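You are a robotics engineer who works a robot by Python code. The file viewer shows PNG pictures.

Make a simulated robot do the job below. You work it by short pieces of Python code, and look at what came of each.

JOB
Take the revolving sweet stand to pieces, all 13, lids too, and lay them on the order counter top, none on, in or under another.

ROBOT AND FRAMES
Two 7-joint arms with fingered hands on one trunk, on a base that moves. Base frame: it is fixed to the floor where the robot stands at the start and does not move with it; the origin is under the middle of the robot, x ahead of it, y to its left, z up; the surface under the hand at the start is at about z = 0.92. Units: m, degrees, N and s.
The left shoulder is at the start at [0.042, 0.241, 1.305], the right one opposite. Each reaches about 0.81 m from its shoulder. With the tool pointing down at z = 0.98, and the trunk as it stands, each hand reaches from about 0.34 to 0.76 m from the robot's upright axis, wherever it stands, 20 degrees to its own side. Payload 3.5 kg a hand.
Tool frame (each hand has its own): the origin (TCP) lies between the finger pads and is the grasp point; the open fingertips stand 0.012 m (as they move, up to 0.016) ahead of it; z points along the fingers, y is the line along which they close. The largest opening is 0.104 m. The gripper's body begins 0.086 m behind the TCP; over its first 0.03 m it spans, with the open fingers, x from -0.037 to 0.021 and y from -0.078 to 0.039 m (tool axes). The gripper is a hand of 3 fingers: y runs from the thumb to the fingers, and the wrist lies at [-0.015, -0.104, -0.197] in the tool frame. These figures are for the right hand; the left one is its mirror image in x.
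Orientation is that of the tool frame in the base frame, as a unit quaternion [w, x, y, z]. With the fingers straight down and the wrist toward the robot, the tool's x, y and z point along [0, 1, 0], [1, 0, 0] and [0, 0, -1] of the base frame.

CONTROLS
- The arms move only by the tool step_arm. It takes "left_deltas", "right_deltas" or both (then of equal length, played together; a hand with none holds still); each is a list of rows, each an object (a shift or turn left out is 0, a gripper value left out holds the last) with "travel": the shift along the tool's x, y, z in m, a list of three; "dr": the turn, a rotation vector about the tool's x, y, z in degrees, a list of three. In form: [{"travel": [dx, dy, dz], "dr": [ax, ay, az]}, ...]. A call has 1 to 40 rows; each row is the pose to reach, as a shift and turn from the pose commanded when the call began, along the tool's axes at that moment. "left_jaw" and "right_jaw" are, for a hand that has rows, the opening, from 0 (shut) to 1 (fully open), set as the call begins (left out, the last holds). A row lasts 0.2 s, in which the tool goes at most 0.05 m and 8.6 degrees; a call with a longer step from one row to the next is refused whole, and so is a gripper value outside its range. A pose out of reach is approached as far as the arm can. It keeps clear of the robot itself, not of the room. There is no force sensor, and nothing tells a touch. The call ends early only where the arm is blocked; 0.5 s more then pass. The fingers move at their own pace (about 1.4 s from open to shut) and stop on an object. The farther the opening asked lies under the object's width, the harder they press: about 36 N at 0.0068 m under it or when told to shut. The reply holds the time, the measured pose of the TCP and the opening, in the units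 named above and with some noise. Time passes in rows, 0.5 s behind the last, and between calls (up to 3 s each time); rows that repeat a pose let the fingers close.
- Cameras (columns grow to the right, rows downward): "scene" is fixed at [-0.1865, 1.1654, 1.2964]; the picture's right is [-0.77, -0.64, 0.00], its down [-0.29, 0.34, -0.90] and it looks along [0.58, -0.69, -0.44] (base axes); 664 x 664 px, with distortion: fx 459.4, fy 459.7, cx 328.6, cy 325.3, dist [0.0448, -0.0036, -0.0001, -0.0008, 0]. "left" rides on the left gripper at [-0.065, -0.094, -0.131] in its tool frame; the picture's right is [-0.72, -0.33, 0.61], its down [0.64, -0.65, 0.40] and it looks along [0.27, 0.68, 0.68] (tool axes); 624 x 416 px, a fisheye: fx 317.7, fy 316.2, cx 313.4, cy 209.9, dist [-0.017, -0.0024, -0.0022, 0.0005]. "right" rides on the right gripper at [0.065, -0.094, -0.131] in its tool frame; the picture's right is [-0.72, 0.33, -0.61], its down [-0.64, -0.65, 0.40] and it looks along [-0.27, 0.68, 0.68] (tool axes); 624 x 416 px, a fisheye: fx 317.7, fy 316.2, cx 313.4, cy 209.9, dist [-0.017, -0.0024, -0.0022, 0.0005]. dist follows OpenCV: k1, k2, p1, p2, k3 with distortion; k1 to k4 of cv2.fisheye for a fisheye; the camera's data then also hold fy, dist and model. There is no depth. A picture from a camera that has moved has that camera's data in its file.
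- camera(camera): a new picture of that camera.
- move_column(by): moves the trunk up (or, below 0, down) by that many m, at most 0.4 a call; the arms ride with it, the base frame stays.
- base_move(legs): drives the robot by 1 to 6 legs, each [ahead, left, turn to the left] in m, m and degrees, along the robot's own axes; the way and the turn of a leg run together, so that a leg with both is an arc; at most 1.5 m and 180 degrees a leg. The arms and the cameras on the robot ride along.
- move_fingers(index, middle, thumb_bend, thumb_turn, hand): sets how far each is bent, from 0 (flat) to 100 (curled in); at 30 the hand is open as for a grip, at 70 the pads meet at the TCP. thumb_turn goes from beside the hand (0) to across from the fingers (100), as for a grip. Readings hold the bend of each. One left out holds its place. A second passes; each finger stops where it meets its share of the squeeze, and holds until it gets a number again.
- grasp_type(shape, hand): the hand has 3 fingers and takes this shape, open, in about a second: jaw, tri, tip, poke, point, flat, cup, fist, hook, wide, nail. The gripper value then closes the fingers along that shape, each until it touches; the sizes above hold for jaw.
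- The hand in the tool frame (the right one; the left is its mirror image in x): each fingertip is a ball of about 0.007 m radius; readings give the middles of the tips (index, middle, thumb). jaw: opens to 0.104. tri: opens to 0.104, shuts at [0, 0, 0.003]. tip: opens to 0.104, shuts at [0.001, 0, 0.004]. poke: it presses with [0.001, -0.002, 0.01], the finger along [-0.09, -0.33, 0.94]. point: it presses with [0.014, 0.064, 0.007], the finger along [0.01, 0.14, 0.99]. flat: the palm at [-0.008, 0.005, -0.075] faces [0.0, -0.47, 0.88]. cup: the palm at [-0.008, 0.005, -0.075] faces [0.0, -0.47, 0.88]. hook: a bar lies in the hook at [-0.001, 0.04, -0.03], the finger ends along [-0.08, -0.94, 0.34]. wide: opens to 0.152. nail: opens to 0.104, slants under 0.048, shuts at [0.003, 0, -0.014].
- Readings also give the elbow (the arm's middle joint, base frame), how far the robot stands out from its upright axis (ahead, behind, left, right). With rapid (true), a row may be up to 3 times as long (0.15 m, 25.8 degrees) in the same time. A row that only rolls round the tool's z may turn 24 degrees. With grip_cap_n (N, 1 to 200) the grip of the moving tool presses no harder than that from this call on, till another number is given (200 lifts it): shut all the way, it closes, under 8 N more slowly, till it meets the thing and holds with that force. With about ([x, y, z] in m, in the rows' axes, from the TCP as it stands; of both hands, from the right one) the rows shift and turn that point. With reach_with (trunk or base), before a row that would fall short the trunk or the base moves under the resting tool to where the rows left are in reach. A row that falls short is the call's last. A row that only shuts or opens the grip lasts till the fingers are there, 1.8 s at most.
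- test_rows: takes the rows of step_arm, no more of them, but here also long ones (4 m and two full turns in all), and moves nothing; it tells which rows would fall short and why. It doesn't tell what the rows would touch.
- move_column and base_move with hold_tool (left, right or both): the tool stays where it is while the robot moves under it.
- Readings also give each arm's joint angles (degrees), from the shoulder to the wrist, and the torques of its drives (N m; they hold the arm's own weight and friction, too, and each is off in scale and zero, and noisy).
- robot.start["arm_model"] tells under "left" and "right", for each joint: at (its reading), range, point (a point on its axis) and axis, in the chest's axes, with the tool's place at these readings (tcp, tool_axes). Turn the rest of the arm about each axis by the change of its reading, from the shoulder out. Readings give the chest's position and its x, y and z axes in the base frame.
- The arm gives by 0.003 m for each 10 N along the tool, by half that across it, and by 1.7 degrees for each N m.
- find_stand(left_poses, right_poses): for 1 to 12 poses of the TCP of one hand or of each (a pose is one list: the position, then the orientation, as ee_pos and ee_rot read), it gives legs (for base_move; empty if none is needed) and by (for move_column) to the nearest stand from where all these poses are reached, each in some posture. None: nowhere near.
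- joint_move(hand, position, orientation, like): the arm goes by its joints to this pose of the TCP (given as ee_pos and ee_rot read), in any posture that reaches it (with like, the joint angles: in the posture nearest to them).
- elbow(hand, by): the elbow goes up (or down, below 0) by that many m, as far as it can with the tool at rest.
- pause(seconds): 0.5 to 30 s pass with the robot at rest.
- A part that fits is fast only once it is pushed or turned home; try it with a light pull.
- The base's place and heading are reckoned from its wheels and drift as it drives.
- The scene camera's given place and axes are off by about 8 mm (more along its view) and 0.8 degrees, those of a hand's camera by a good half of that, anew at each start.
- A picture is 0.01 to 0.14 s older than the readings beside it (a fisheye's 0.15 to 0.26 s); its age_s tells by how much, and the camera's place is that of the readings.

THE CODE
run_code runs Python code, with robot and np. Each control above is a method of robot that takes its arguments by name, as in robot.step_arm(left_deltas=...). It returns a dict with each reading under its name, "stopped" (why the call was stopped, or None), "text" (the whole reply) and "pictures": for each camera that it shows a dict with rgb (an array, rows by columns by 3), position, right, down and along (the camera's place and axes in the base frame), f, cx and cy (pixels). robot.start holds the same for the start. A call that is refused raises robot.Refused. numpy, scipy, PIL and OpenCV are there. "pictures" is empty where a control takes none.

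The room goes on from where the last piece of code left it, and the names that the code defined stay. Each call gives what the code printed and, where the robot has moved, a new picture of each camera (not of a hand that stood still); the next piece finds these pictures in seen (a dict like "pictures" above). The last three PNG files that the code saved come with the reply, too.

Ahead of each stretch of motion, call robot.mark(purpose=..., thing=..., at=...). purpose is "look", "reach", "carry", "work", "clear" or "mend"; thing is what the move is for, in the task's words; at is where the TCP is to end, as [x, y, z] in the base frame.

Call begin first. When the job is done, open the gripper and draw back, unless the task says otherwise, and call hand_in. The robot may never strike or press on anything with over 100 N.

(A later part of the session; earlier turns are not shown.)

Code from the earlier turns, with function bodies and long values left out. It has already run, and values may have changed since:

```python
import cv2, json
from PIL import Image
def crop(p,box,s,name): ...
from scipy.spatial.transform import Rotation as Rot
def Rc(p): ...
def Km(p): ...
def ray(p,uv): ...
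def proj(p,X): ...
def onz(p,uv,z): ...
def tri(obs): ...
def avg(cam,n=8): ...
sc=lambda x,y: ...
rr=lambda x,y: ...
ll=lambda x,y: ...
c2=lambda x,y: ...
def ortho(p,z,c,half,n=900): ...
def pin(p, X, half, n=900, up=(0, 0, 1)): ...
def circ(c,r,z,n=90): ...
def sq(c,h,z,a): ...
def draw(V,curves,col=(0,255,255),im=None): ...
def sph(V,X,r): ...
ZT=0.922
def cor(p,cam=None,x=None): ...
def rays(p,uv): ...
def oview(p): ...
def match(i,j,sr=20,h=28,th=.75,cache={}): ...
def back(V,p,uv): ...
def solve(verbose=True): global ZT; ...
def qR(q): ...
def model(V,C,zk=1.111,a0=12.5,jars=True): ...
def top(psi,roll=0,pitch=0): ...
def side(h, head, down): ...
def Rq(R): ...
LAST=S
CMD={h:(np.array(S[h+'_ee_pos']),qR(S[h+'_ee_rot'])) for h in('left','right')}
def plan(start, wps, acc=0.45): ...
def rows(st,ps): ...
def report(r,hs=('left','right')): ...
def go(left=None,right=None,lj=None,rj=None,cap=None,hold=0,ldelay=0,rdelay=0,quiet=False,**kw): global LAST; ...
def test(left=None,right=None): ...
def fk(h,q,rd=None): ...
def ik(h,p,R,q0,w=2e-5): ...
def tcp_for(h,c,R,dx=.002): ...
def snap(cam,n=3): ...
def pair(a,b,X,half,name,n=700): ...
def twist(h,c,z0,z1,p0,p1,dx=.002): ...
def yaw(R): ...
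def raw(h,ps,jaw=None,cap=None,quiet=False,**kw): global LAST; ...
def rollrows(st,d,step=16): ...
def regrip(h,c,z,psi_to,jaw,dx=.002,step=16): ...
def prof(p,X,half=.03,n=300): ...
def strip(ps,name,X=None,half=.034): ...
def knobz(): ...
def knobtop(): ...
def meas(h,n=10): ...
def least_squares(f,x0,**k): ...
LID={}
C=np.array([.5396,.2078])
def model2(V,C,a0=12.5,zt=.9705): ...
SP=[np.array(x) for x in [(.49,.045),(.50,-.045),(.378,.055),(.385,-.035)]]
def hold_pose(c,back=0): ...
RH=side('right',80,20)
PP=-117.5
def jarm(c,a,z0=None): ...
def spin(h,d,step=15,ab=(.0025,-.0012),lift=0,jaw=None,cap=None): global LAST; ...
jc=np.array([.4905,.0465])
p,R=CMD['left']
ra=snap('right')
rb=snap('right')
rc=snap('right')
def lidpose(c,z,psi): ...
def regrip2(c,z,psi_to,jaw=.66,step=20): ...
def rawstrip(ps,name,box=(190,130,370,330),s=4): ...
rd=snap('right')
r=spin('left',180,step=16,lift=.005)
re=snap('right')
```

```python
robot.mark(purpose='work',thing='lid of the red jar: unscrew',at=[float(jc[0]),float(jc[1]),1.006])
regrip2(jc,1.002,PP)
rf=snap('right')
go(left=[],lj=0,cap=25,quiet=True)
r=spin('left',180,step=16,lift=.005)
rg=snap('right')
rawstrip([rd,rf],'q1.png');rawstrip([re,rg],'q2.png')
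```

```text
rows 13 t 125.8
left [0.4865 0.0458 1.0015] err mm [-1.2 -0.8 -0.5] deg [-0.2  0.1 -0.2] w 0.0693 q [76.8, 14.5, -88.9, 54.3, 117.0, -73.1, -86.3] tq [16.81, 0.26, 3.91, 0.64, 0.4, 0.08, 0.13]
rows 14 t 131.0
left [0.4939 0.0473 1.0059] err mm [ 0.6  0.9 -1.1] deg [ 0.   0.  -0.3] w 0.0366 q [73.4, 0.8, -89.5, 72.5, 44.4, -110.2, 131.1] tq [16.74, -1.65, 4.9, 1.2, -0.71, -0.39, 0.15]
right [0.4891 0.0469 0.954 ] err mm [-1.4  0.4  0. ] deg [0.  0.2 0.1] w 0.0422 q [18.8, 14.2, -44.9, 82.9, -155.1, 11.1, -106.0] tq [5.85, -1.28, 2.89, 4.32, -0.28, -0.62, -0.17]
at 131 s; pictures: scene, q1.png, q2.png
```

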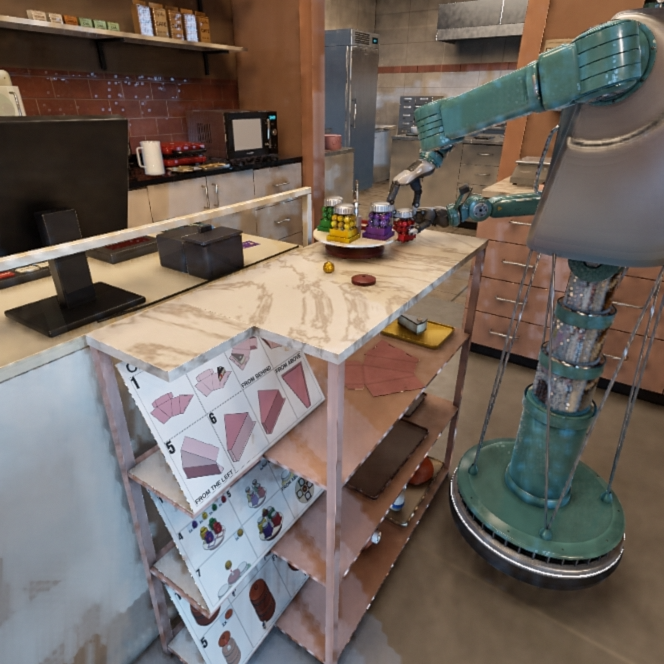

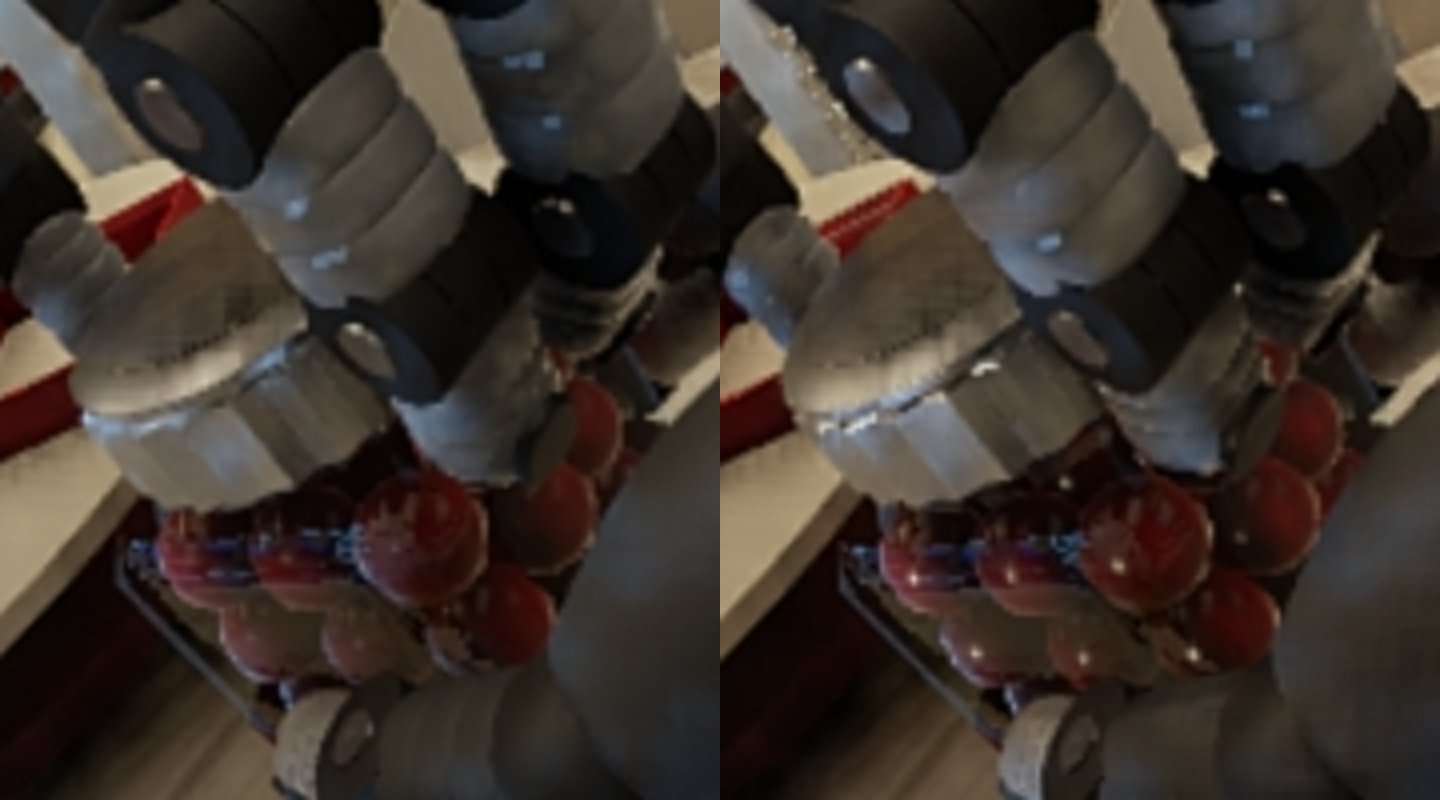

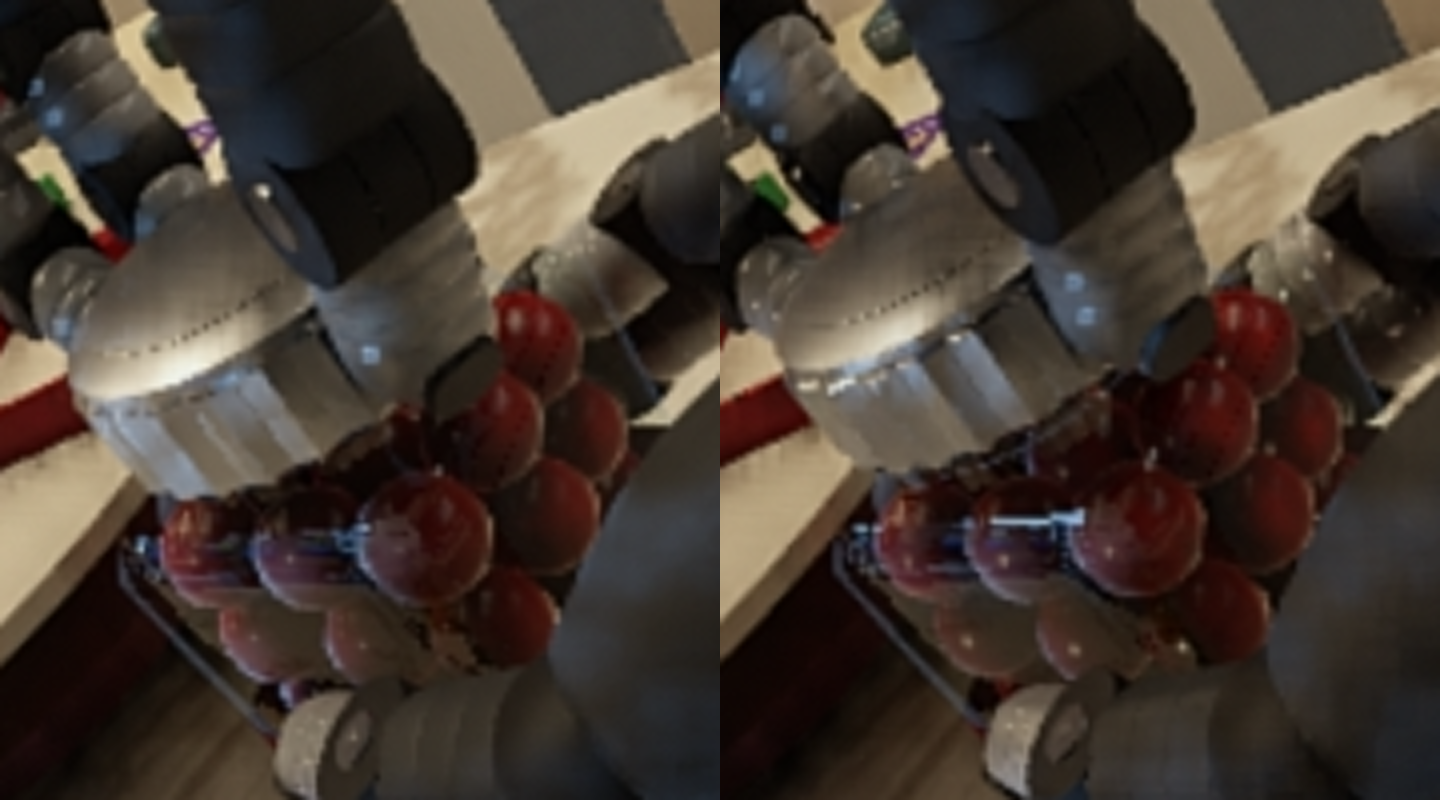

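```python
p,R=CMD['left']
robot.mark(purpose='carry',thing='lid of the red jar off the jar',at=[float(x) for x in p+[0,0,.03]])
r=go(left=[(p+[0,0,.005],R,.004)]);report(r,['right'])
rh=snap('right')
rawstrip([rg,rh],'q2.png')
```

```text
rows 2 t 131.7
left [0.4927 0.0474 1.0091] err mm [-0.6  1.  -2.9] deg [ 0.2  0.1 -0.3] w 0.0362 q [76.0, 0.9, -92.8, 72.8, 48.4, -108.8, 132.7] tq [19.27, -2.23, 5.81, 0.88, -1.0, -0.52, 0.25]
right [0.4903 0.0465 0.9564] err mm [-0.2  0.   2.4] deg [ 0.3 -0.2  0.2] w 0.0422 q [18.8, 14.2, -44.9, 83.1, -155.0, 10.9, -105.9] tq [4.88, 0.35, 1.85, 2.27, -0.35, 0.31, -0.29]
at 132 s; pictures: scene, left, q2.png
```

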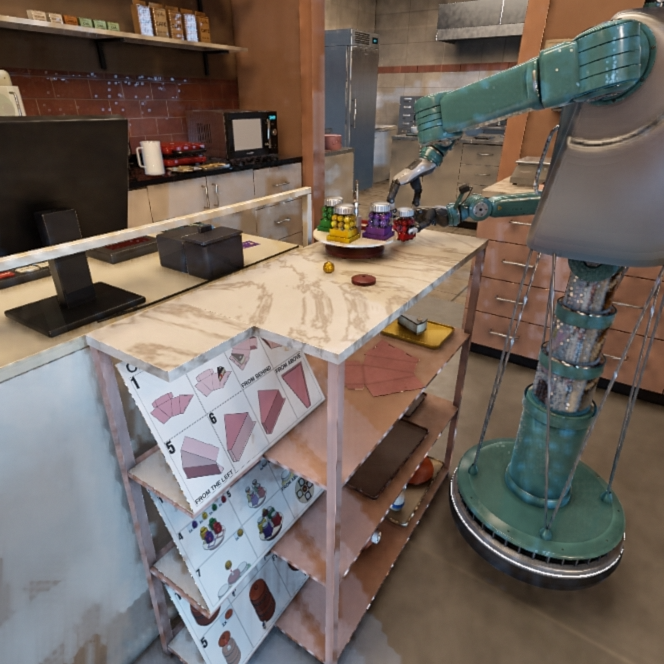

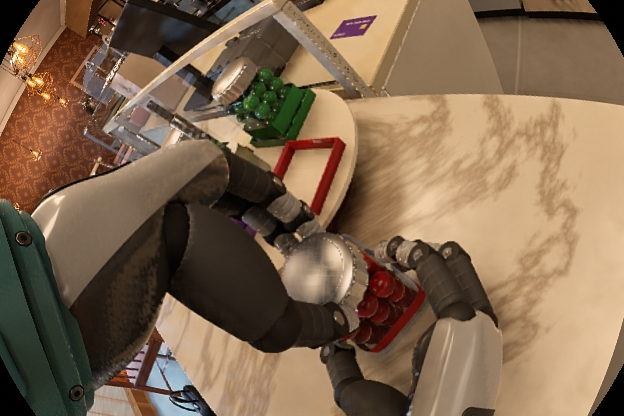

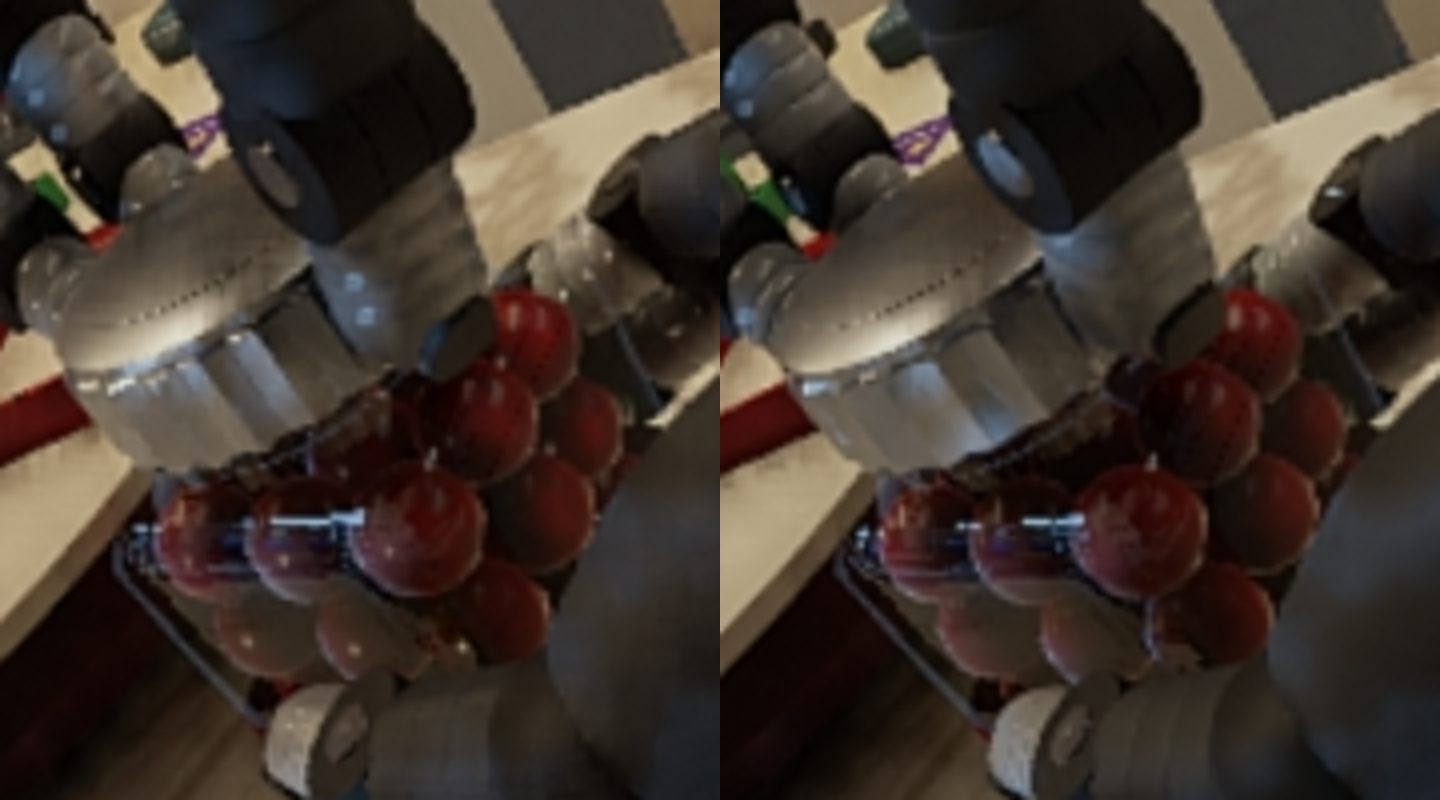

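```python
p,R=CMD['left']
print(robot.test_rows(left_deltas=rows(CMD['left'],[(p-[0,0,.003],top(a)) for a in (70,80,88)]))['text'])
robot.mark(purpose='work',thing='lid of the red jar: unscrew',at=[float(x) for x in p])
r=spin('left',22,step=8,lift=-.003)
ri=snap('right')
rawstrip([rh,ri],'q2.png')
```

```text
every row is in reach
left fingertips at the last pose, as now bent (base frame): [[0.501, 0.071, 1.005], [0.483, 0.073, 1.005], [0.493, 0.016, 1.006]]
rows 5 t 133.0
left [0.4924 0.0476 1.0093] err mm [-0.7  0.1  0.3] deg [ 0.   0.1 -0.3] w 0.0362 q [76.2, -6.5, -91.0, 55.8, 55.6, -113.0, 145.0] tq [16.74, -0.14, 3.46, 0.41, -0.84, -0.03, 0.3]
right [0.4901 0.0463 0.954 ] err mm [-0.4 -0.2  0. ] deg [0.1 0.2 0.2] w 0.0423 q [18.8, 14.2, -45.0, 82.8, -155.0, 11.1, -105.9] tq [6.41, -1.27, 2.28, 4.46, -0.24, -0.48, -0.23]
at 133 s; pictures: scene, left, q2.png
```

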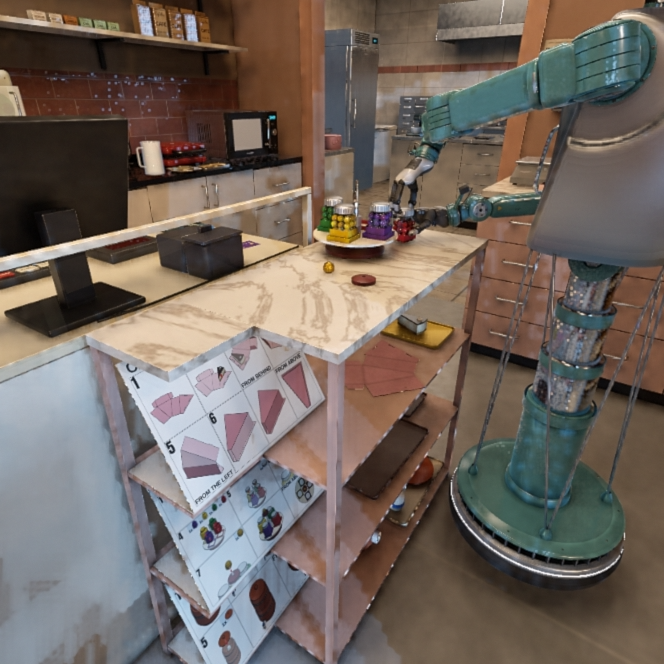

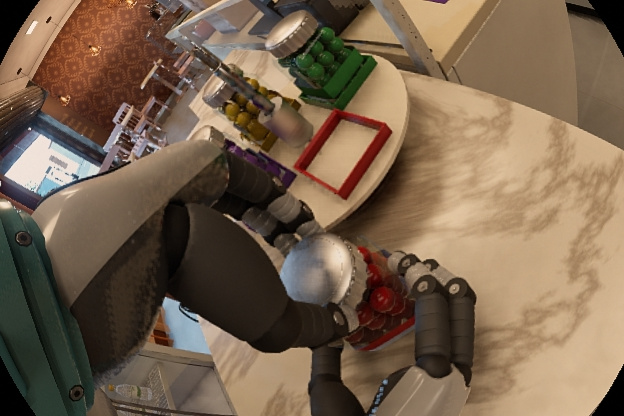

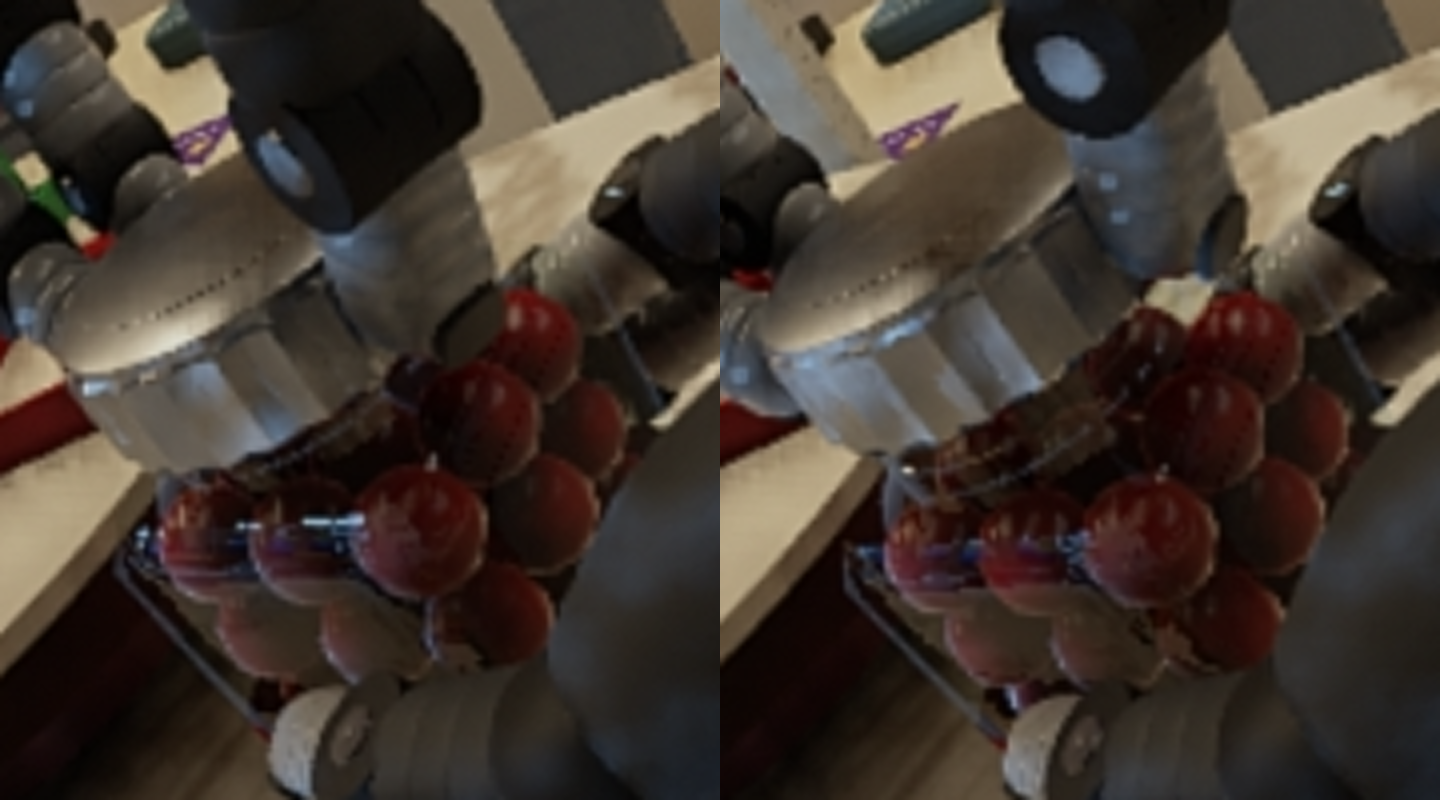

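```python
LS=[np.array(x) for x in [(.335,.295),(.345,.22),(.355,.145),(.412,.292)]]
p,R=CMD['left']
g,Rg=lidpose(LS[0],ZT+.013,-10)
test(left=[(np.r_[.39,.14,1.09],top(40)),(np.r_[g[:2],1.05],top(0)),(g,Rg)]+[lidpose(x,ZT+.013,-10) for x in LS[1:3]])
robot.mark(purpose='carry',thing='lid of the red jar to the counter top',at=[float(x) for x in g])
r=go(left=[(p+[0,0,.012],R,.005)]);report(r,['right'])
rj_=snap('right');rawstrip([ri,rj_],'q2.png',box=(170,100,370,330),s=3)
```

```text
left hand would fall short: row 2, 3 (row 2: joint 4 at its end (1 is at the shoulder); short by 0.075 m and 18.0 degrees; another posture of the arm reaches the last pose; with reach_with the robot looks for a place from which the rows are in reach)
left fingertips at the last pose, as now bent (base frame): [[0.379, 0.131, 0.928], [0.383, 0.149, 0.928], [0.326, 0.147, 0.929]]
rows 3 t 134.1
left [0.4935 0.0478 1.0206] err mm [ 0.4  0.3 -0.4] deg [ 0.   0.2 -0. ] w 0.0362 q [77.1, -6.1, -90.1, 57.0, 55.9, -114.4, 145.3] tq [16.05, -1.81, 3.06, 0.71, -0.38, -0.36, 0.09]
right [0.4899 0.0464 0.954 ] err mm [-0.6 -0.1  0. ] deg [0.1 0.2 0.2] w 0.0423 q [18.7, 14.2, -44.9, 82.9, -155.1, 11.1, -105.9] tq [6.2, -0.51, 2.71, 4.42, -0.27, -0.47, -0.22]
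at 134 s; pictures: scene, left, q2.png
```

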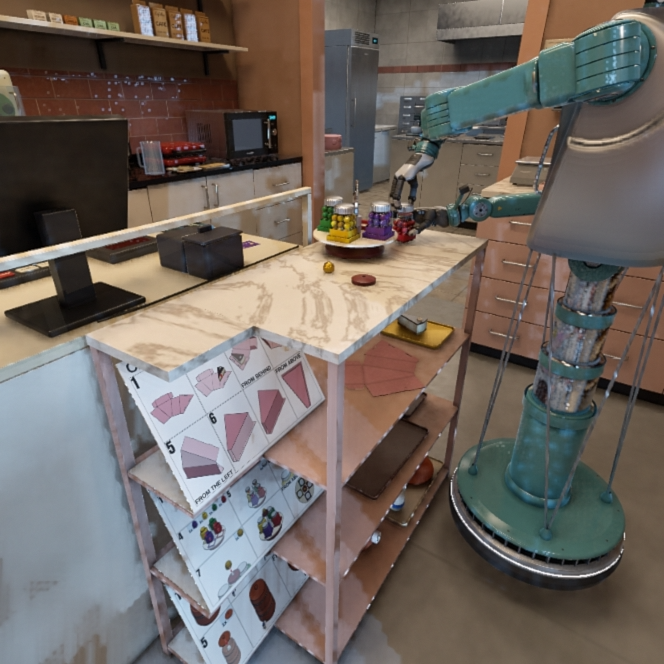

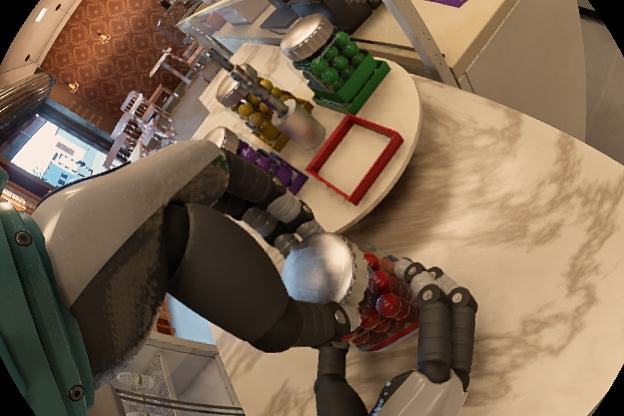

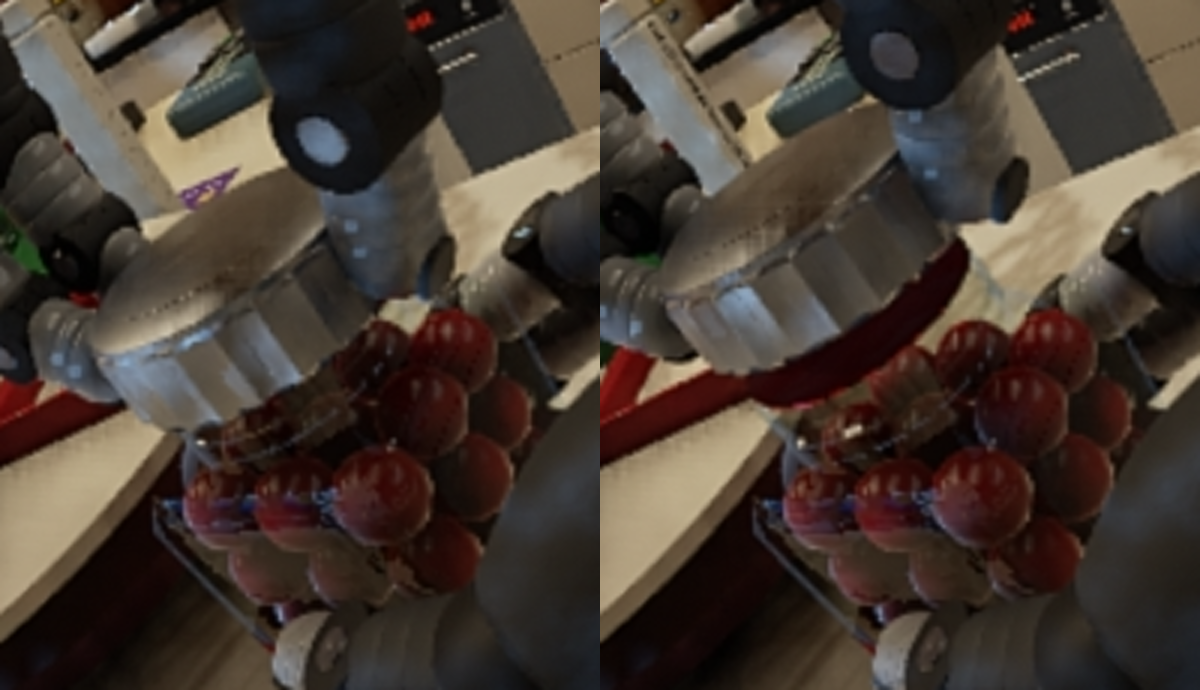

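```python
def testp(left=None,right=None):
    ps={h:plan(CMD[h],w) for h,w in(('left',left),('right',right)) if w}
    n=max(len(v) for v in ps.values())
    a={h+'_deltas':rows(CMD[h],v+[v[-1]]*(n-len(v))) for h,v in ps.items()}
    t=robot.test_rows(**a)['text'];print(n,'rows:',t.split('\n')[0][:400]);return t.startswith('every')
p,R=CMD['left']
for L,psi in (((.335,.295),-10),((.345,.295),-30),((.345,.295),-45),((.355,.295),-10),((.345,.22),-20),((.355,.145),-20)):
    g,Rg=lidpose(L,ZT+.013,psi)
    print(L,psi,end=' ')
    testp(left=[(p+[0,0,.015],R,.015,.008),(np.r_[.385,.115,1.035],top(30),.04,.05),(g+[0,0,.035],Rg,.04,.02),(g,Rg,.01)])
print(LAST['left_elbow'],LAST['chest position'])
```

```text
(0.335, 0.295) -10 16 rows: every row is in reach
(0.345, 0.295) -30 19 rows: every row is in reach
(0.345, 0.295) -45 21 rows: every row is in reach
(0.355, 0.295) -10 16 rows: every row is in reach
(0.345, 0.22) -20 18 rows: every row is in reach
(0.355, 0.145) -20 17 rows: every row is in reach
[0.3221, 0.1789, 1.2606] [0.0164, 0.0, 1.3382]
at 134 s; pictures: scene
```

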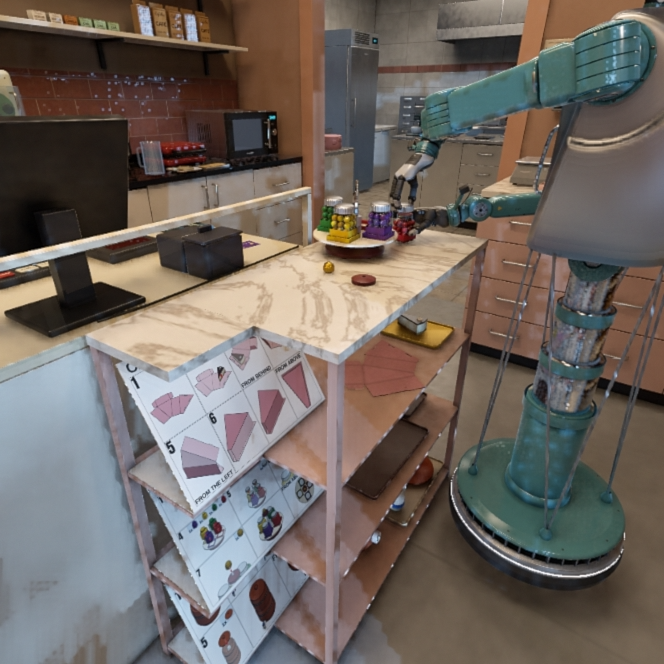

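```python
g,Rg=lidpose(LS[0],ZT+.0135,-10)
Lw=[(p+[0,0,.018],R,.015,.008),(np.r_[.365,.11,1.04],top(30),.04,.04),(g+[0,0,.035],Rg,.04,.02),(g+[0,0,.008],Rg,.015),(g,Rg,.006)]
Rw=[(hold_pose(jc,.05),RH,.025,.02),(hold_pose(SP[1],.075),RH,.035)]
if testp(Lw,Rw):
    robot.mark(purpose='carry',thing='lid of the red jar to the counter top',at=[float(x) for x in g])
    r=go(left=Lw,right=Rw,rj=.78,rdelay=4)
s5=snap('scene',4);l5=snap('left')
V=pin(s5,[*LS[0],ZT+.01],.05,700);Image.fromarray(draw(V,[circ(LS[0],.0245,ZT)])).save('q1.png')
```

```text
17 rows: every row is in reach
rows 17 t 138.0
left [0.3345 0.2921 0.9326] err mm [-1.2 -0.2 -0.4] deg [ 0.4  0.2 -0.1] w 0.0357 q [74.4, 75.2, -120.9, 129.7, 6.2, -46.2, 85.5] tq [6.29, 2.48, 3.22, 2.14, -0.41, 0.18, 0.14]
right [ 0.4878 -0.1155  0.9793] err mm [ 0.  -1.1 -0.4] deg [0.1 0.1 0.1] w 0.0794 q [26.9, 46.0, -58.4, 93.2, -127.8, -2.0, -107.6] tq [7.44, 4.51, 5.91, 3.19, -0.19, -0.89, -0.1]
at 138 s; pictures: scene, right, left, q1.png
```

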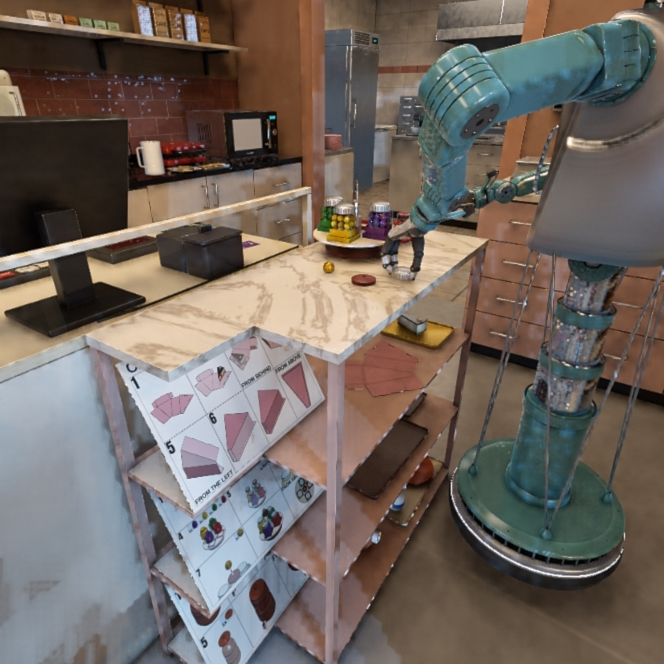

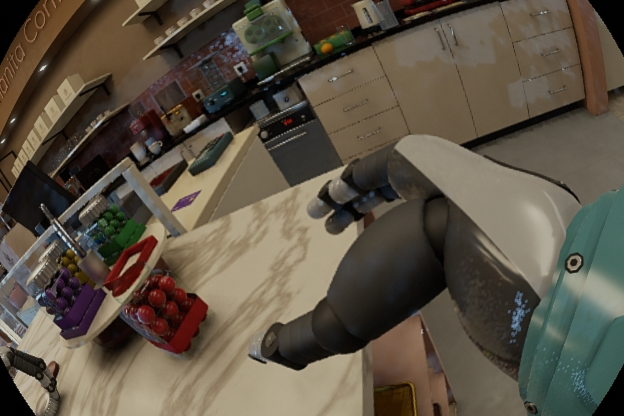

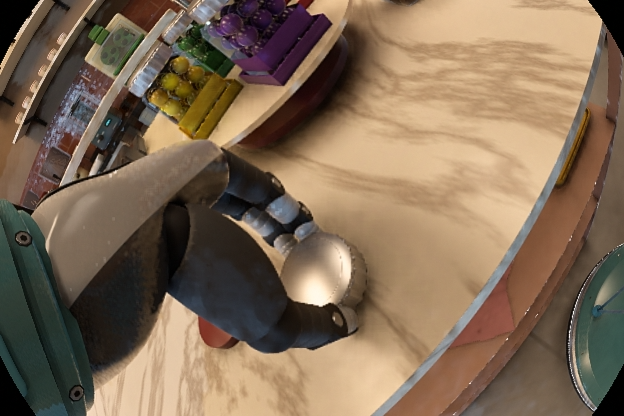

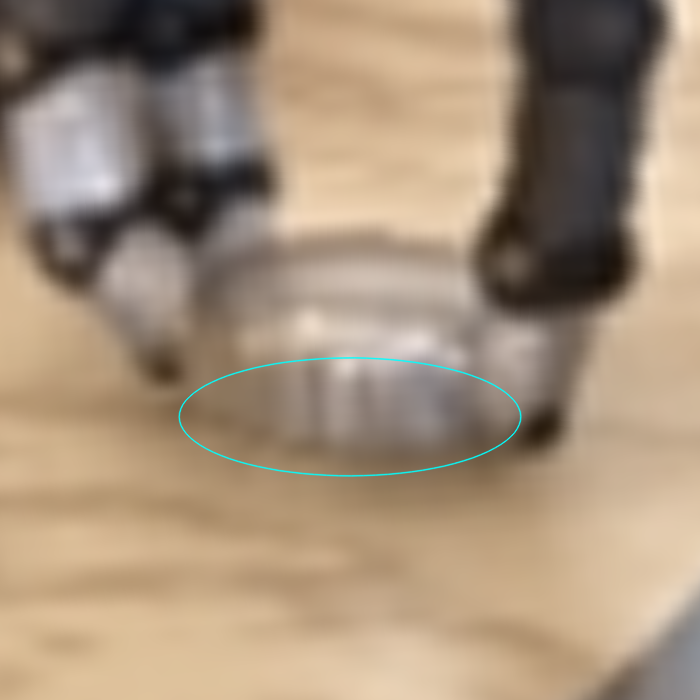

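```python
SP[1]=np.array([.48,-.045]);SP[2]=np.array([.372,.055]);SP[3]=np.array([.375,-.037])
p,R=CMD['left'];c=LID['grn'][:2]
for pg in (-95,-85,-75):
    g,Rg=lidpose(c,1.0495,pg);print(pg,end=' ')
    testp(left=[(p+[0,0,.03],R,.02,.01),(np.r_[.39,.30,1.10],top(-35),.04,.05),(np.r_[.52,.31,1.125],top(-70),.04,.04),(g+[0,0,.07],Rg,.04,.02),(g,Rg,.02)])
for k in (1,2,3):
  for a,b in ((-120,75),(-130,70),(-135,80)):
    print(k,a,b,end=' ')
    L=[(np.r_[.42,.25,1.1],top(-40)),(np.r_[SP[k],1.05],top(-80))]+[lidpose(SP[k],1.0,x) for x in list(np.linspace(-80,a,3))+list(np.linspace(a,b,10)[1:])+list(np.linspace(b,a,10)[1:])]
    Rr=[(hold_pose(SP[k],.075),RH)]*3+[(hold_pose(SP[k]),RH)]*(len(L)-3)
    print(robot.test_rows(left_deltas=rows(CMD['left'],L),right_deltas=rows(CMD['right'],Rr))['text'].split('\n')[0][:300])
```

```text
-95 17 rows: left hand would fall short: row 14, 15, 16, 17 (row 14: the arm is stretched; short by 0.02 m and 2.0 degrees; the last pose is in reach with the trunk moved by -0.1 m; with reach_with the robot looks for a place from which the rows are in reach)
-85 16 rows: every row is in reach
-75 16 rows: every row is in reach
1 -120 75 left hand would fall short: row 14 (row 14: joint 2 at its end (1 is at the shoulder); short by 0.001 m and 4.0 degrees; another posture of the arm reaches the last pose; with reach_with the robot looks for a place from which the rows are in reach)
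1 -130 70 every row is in reach
1 -135 80 left hand would fall short: row 14 (row 14: joint 2 at its end (1 is at the shoulder); short by 0.002 m and 7.0 degrees; the last pose is in reach with the trunk moved by -0.15 m; with reach_with the robot looks for a place from which the rows are in reach)
2 -120 75 every row is in reach
2 -130 70 left hand would fall short: row 21 (row 21: joint 3 at its end (1 is at the shoulder); short by 0.0 m and 4.0 degrees; another posture of the arm reaches the last pose; with reach_with the robot looks for a place from which the rows are in reach)
2 -135 80 left hand would fall short: row 21 (row 21: joint 3 at its end (1 is at the shoulder); short by 0.001 m and 6.0 degrees; another posture of the arm reaches the last pose; with reach_with the robot looks for a place from which the rows are in reach)
3 -120 75 every row is in reach
3 -130 70 every row is in reach
3 -135 80 every row is in reach
at 138 s; pictures: scene
```

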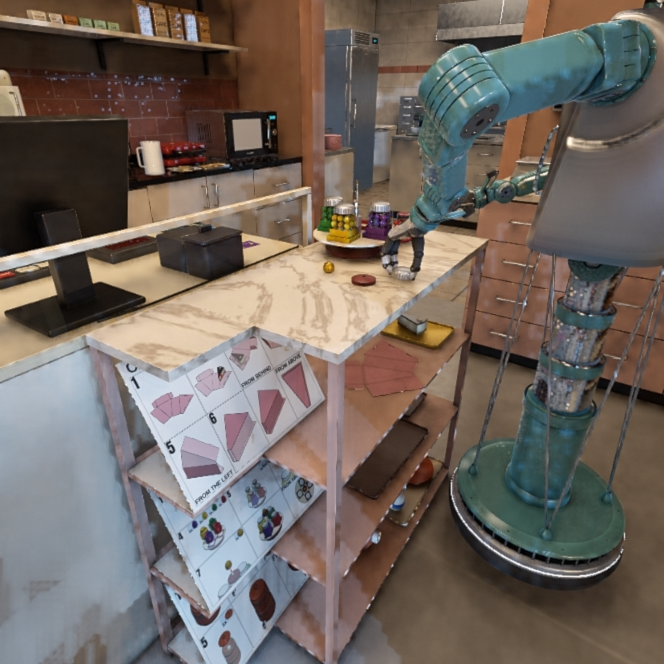

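```python
p,R=CMD['left'];c=LID['grn'][:2]
robot.mark(purpose='clear',thing='lid of the red jar',at=[float(x) for x in p+[0,0,.04]])
go(left=[(p-[0,0,.001],R,.002)],lj=.66,hold=1)
RH=side('right',65,20);PG=-85;PP=-122.5
g,Rg=lidpose(c,1.0495,PG)
Lw=[(p+[0,0,.03],R,.02,.01),(np.r_[.39,.30,1.10],top(-35),.04,.05),(np.r_[.52,.31,1.13],top(-70),.04,.04),(g+[0,0,.075],Rg,.04,.02),(g+[0,0,.03],Rg,.02)]
Rw=[(hold_pose(SP[1],.075),RH,.015)]
if testp(Lw,Rw):
    robot.mark(purpose='reach',thing='lid of the green jar',at=[float(x) for x in g])
    r=go(left=Lw,right=Rw)
l5=snap('left');r5=snap('right')
def lidcheck(l,c,name='q1.png',extra=None):
    V=pin(l,[*c,1.045],.05,800);a=draw(V,[circ(c,.0245,1.052),circ(c,.0245,1.038)])
    Image.fromarray(a if extra is None else np.hstack([a,extra])).save(name);return V
V=pin(r5,[*C,1.0],.13,800)
V=lidcheck(l5,c,extra=draw(V,model2(V,C)))
```

```text
rows 2 t 139.5
left [0.3369 0.2921 0.9326] err mm [ 1.2 -0.2  0.6] deg [0.4 0.2 0. ] w 0.0696 q [74.2, 75.0, -120.9, 129.5, 6.0, -46.2, 85.7] tq [6.67, 2.74, 3.38, 2.2, -0.34, 0.11, 0.08]
15 rows: every row is in reach
rows 15 t 143.2
left [0.5998 0.2211 1.0796] err mm [-1.3 -0.4  0.1] deg [0. 0. 0.] w 0.0696 q [87.6, 20.7, -95.0, 25.5, 131.3, -78.4, -86.5] tq [18.49, 0.62, 2.46, -0.65, 0.38, 0.1, 0.12]
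right [ 0.4501 -0.1091  0.9793] err mm [-0.1 -0.2 -0.4] deg [0.2 0.2 0. ] w 0.0794 q [-7.6, 19.6, -17.2, 108.4, -150.9, 18.8, -116.6] tq [3.27, 2.27, 2.77, 5.01, -0.12, -0.84, -0.09]
at 143 s; pictures: scene, right, left, q1.png
```

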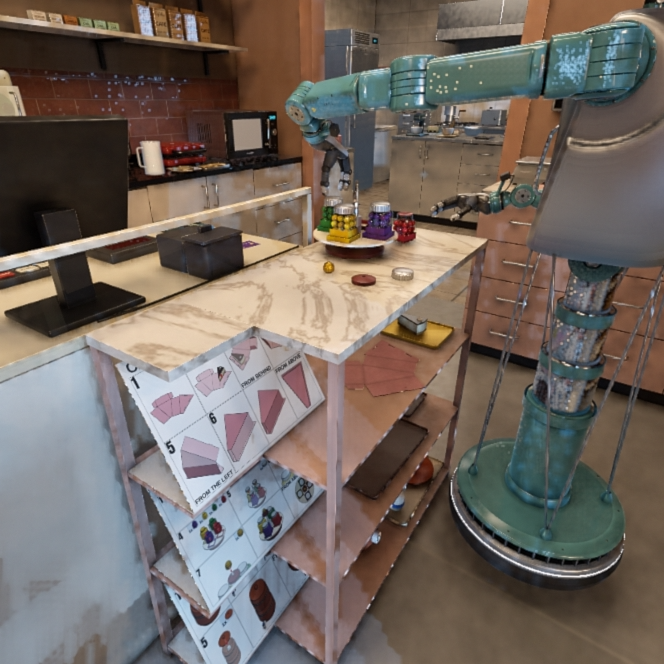

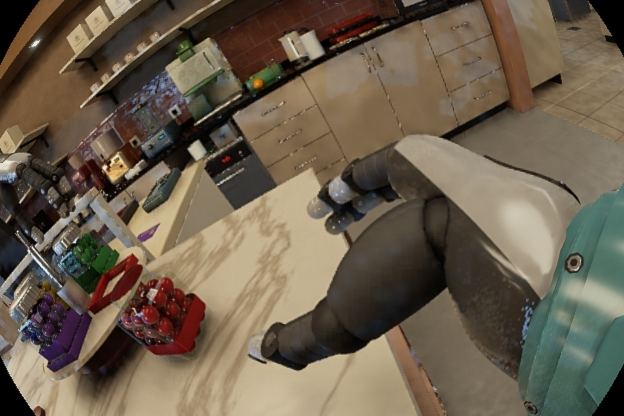

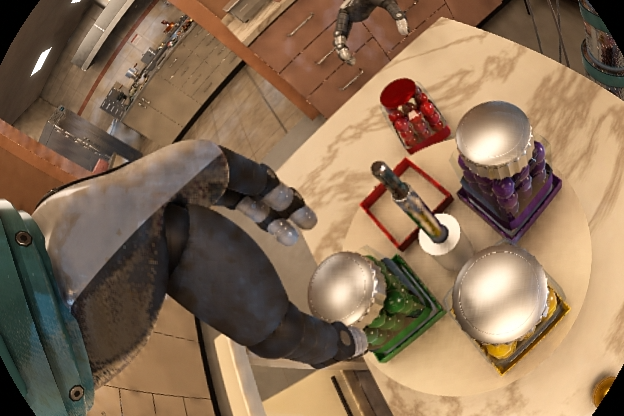

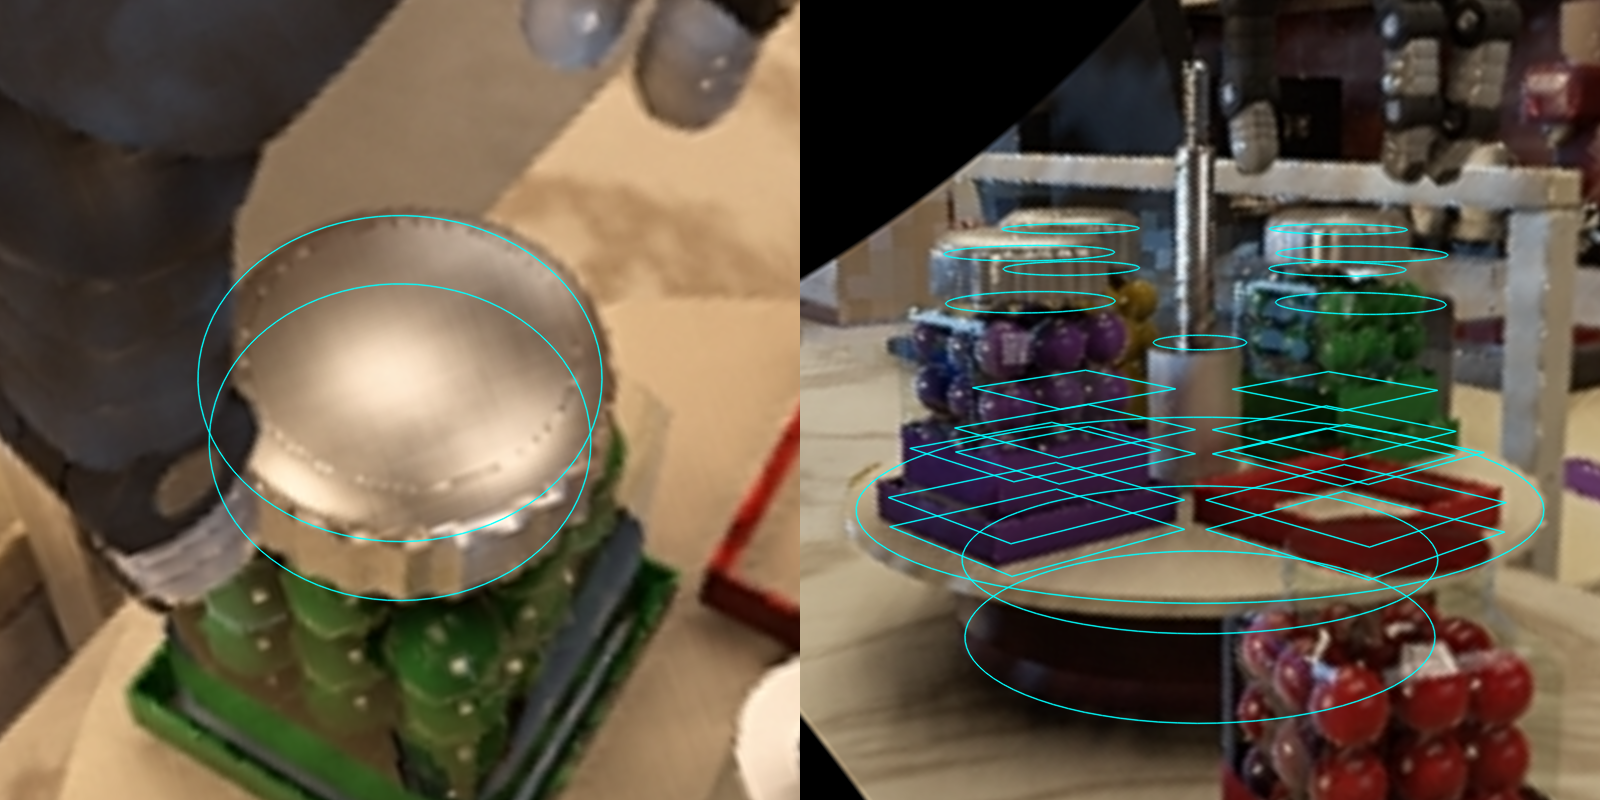

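```python
c=onz(V,(415,396),1.052)[:2]*0+ (LID['grn'][:2]+(onz(V,(415,375),1.052)-onz(V,(400,378),1.052))[:2]);print(c)
g,Rg=lidpose(c,1.0495,PG)
go(left=[(g,Rg,.015)],quiet=True)
r=go(left=[],lj=0,cap=25);print(r['left_fingertips'])
d,Rd=lidpose(SP[1],.9975,PP)
Lw=[(np.r_[g[:2],1.07],Rg,.008),(np.r_[g[:2],1.10],Rg,.02,.012),(np.r_[.595,.12,1.10],top(-75),.035,.04),(np.r_[.55,.0,1.10],top(-85),.035,.04),(d+[0,0,.075],Rd,.035,.025),(d+[0,0,.008],Rd,.025),(d,Rd,.005)]
if testp(Lw):
    robot.mark(purpose='carry',thing='green jar to the counter top',at=[float(x) for x in d])
    r=go(left=Lw)
def jarcheck(c,a):
    rb=snap('right');lb=snap('left')
    V=pin(rb,[*c,.96],.08,700);x=draw(V,jarm(c,a))
    V=pin(lb,[*c,.96],.08,700);y=draw(V,jarm(c,a))
    Image.fromarray(np.hstack([x,y])).save('q1.png')
jarcheck(SP[1],65)
```

```text
[0.6024 0.2213]
rows 1 t 145.7
left [0.5989 0.2186 1.0499] err mm [-1.2 -1.3  0.4] deg [0. 0. 0.] w 0.0441 q [84.2, 17.3, -93.5, 18.8, 130.7, -78.4, -90.6] tq [17.88, 0.88, 2.11, -0.74, 0.37, 0.02, 0.09]
[[-0.006, 0.0229, 0.0041], [0.011, 0.0294, 0.0034], [-0.0002, -0.0346, 0.0039]]
19 rows: every row is in reach
rows 19 t 149.8
left [ 0.4756 -0.0444  1.    ] err mm [-1.6  0.3  2.5] deg [0.1 0.2 0.2] w 0.035 q [79.3, -3.2, -96.6, 37.8, 124.6, -73.1, -90.5] tq [15.81, -0.77, 2.89, 0.53, 0.35, 0.39, 0.05]
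at 150 s; pictures: scene, left, q1.png
```

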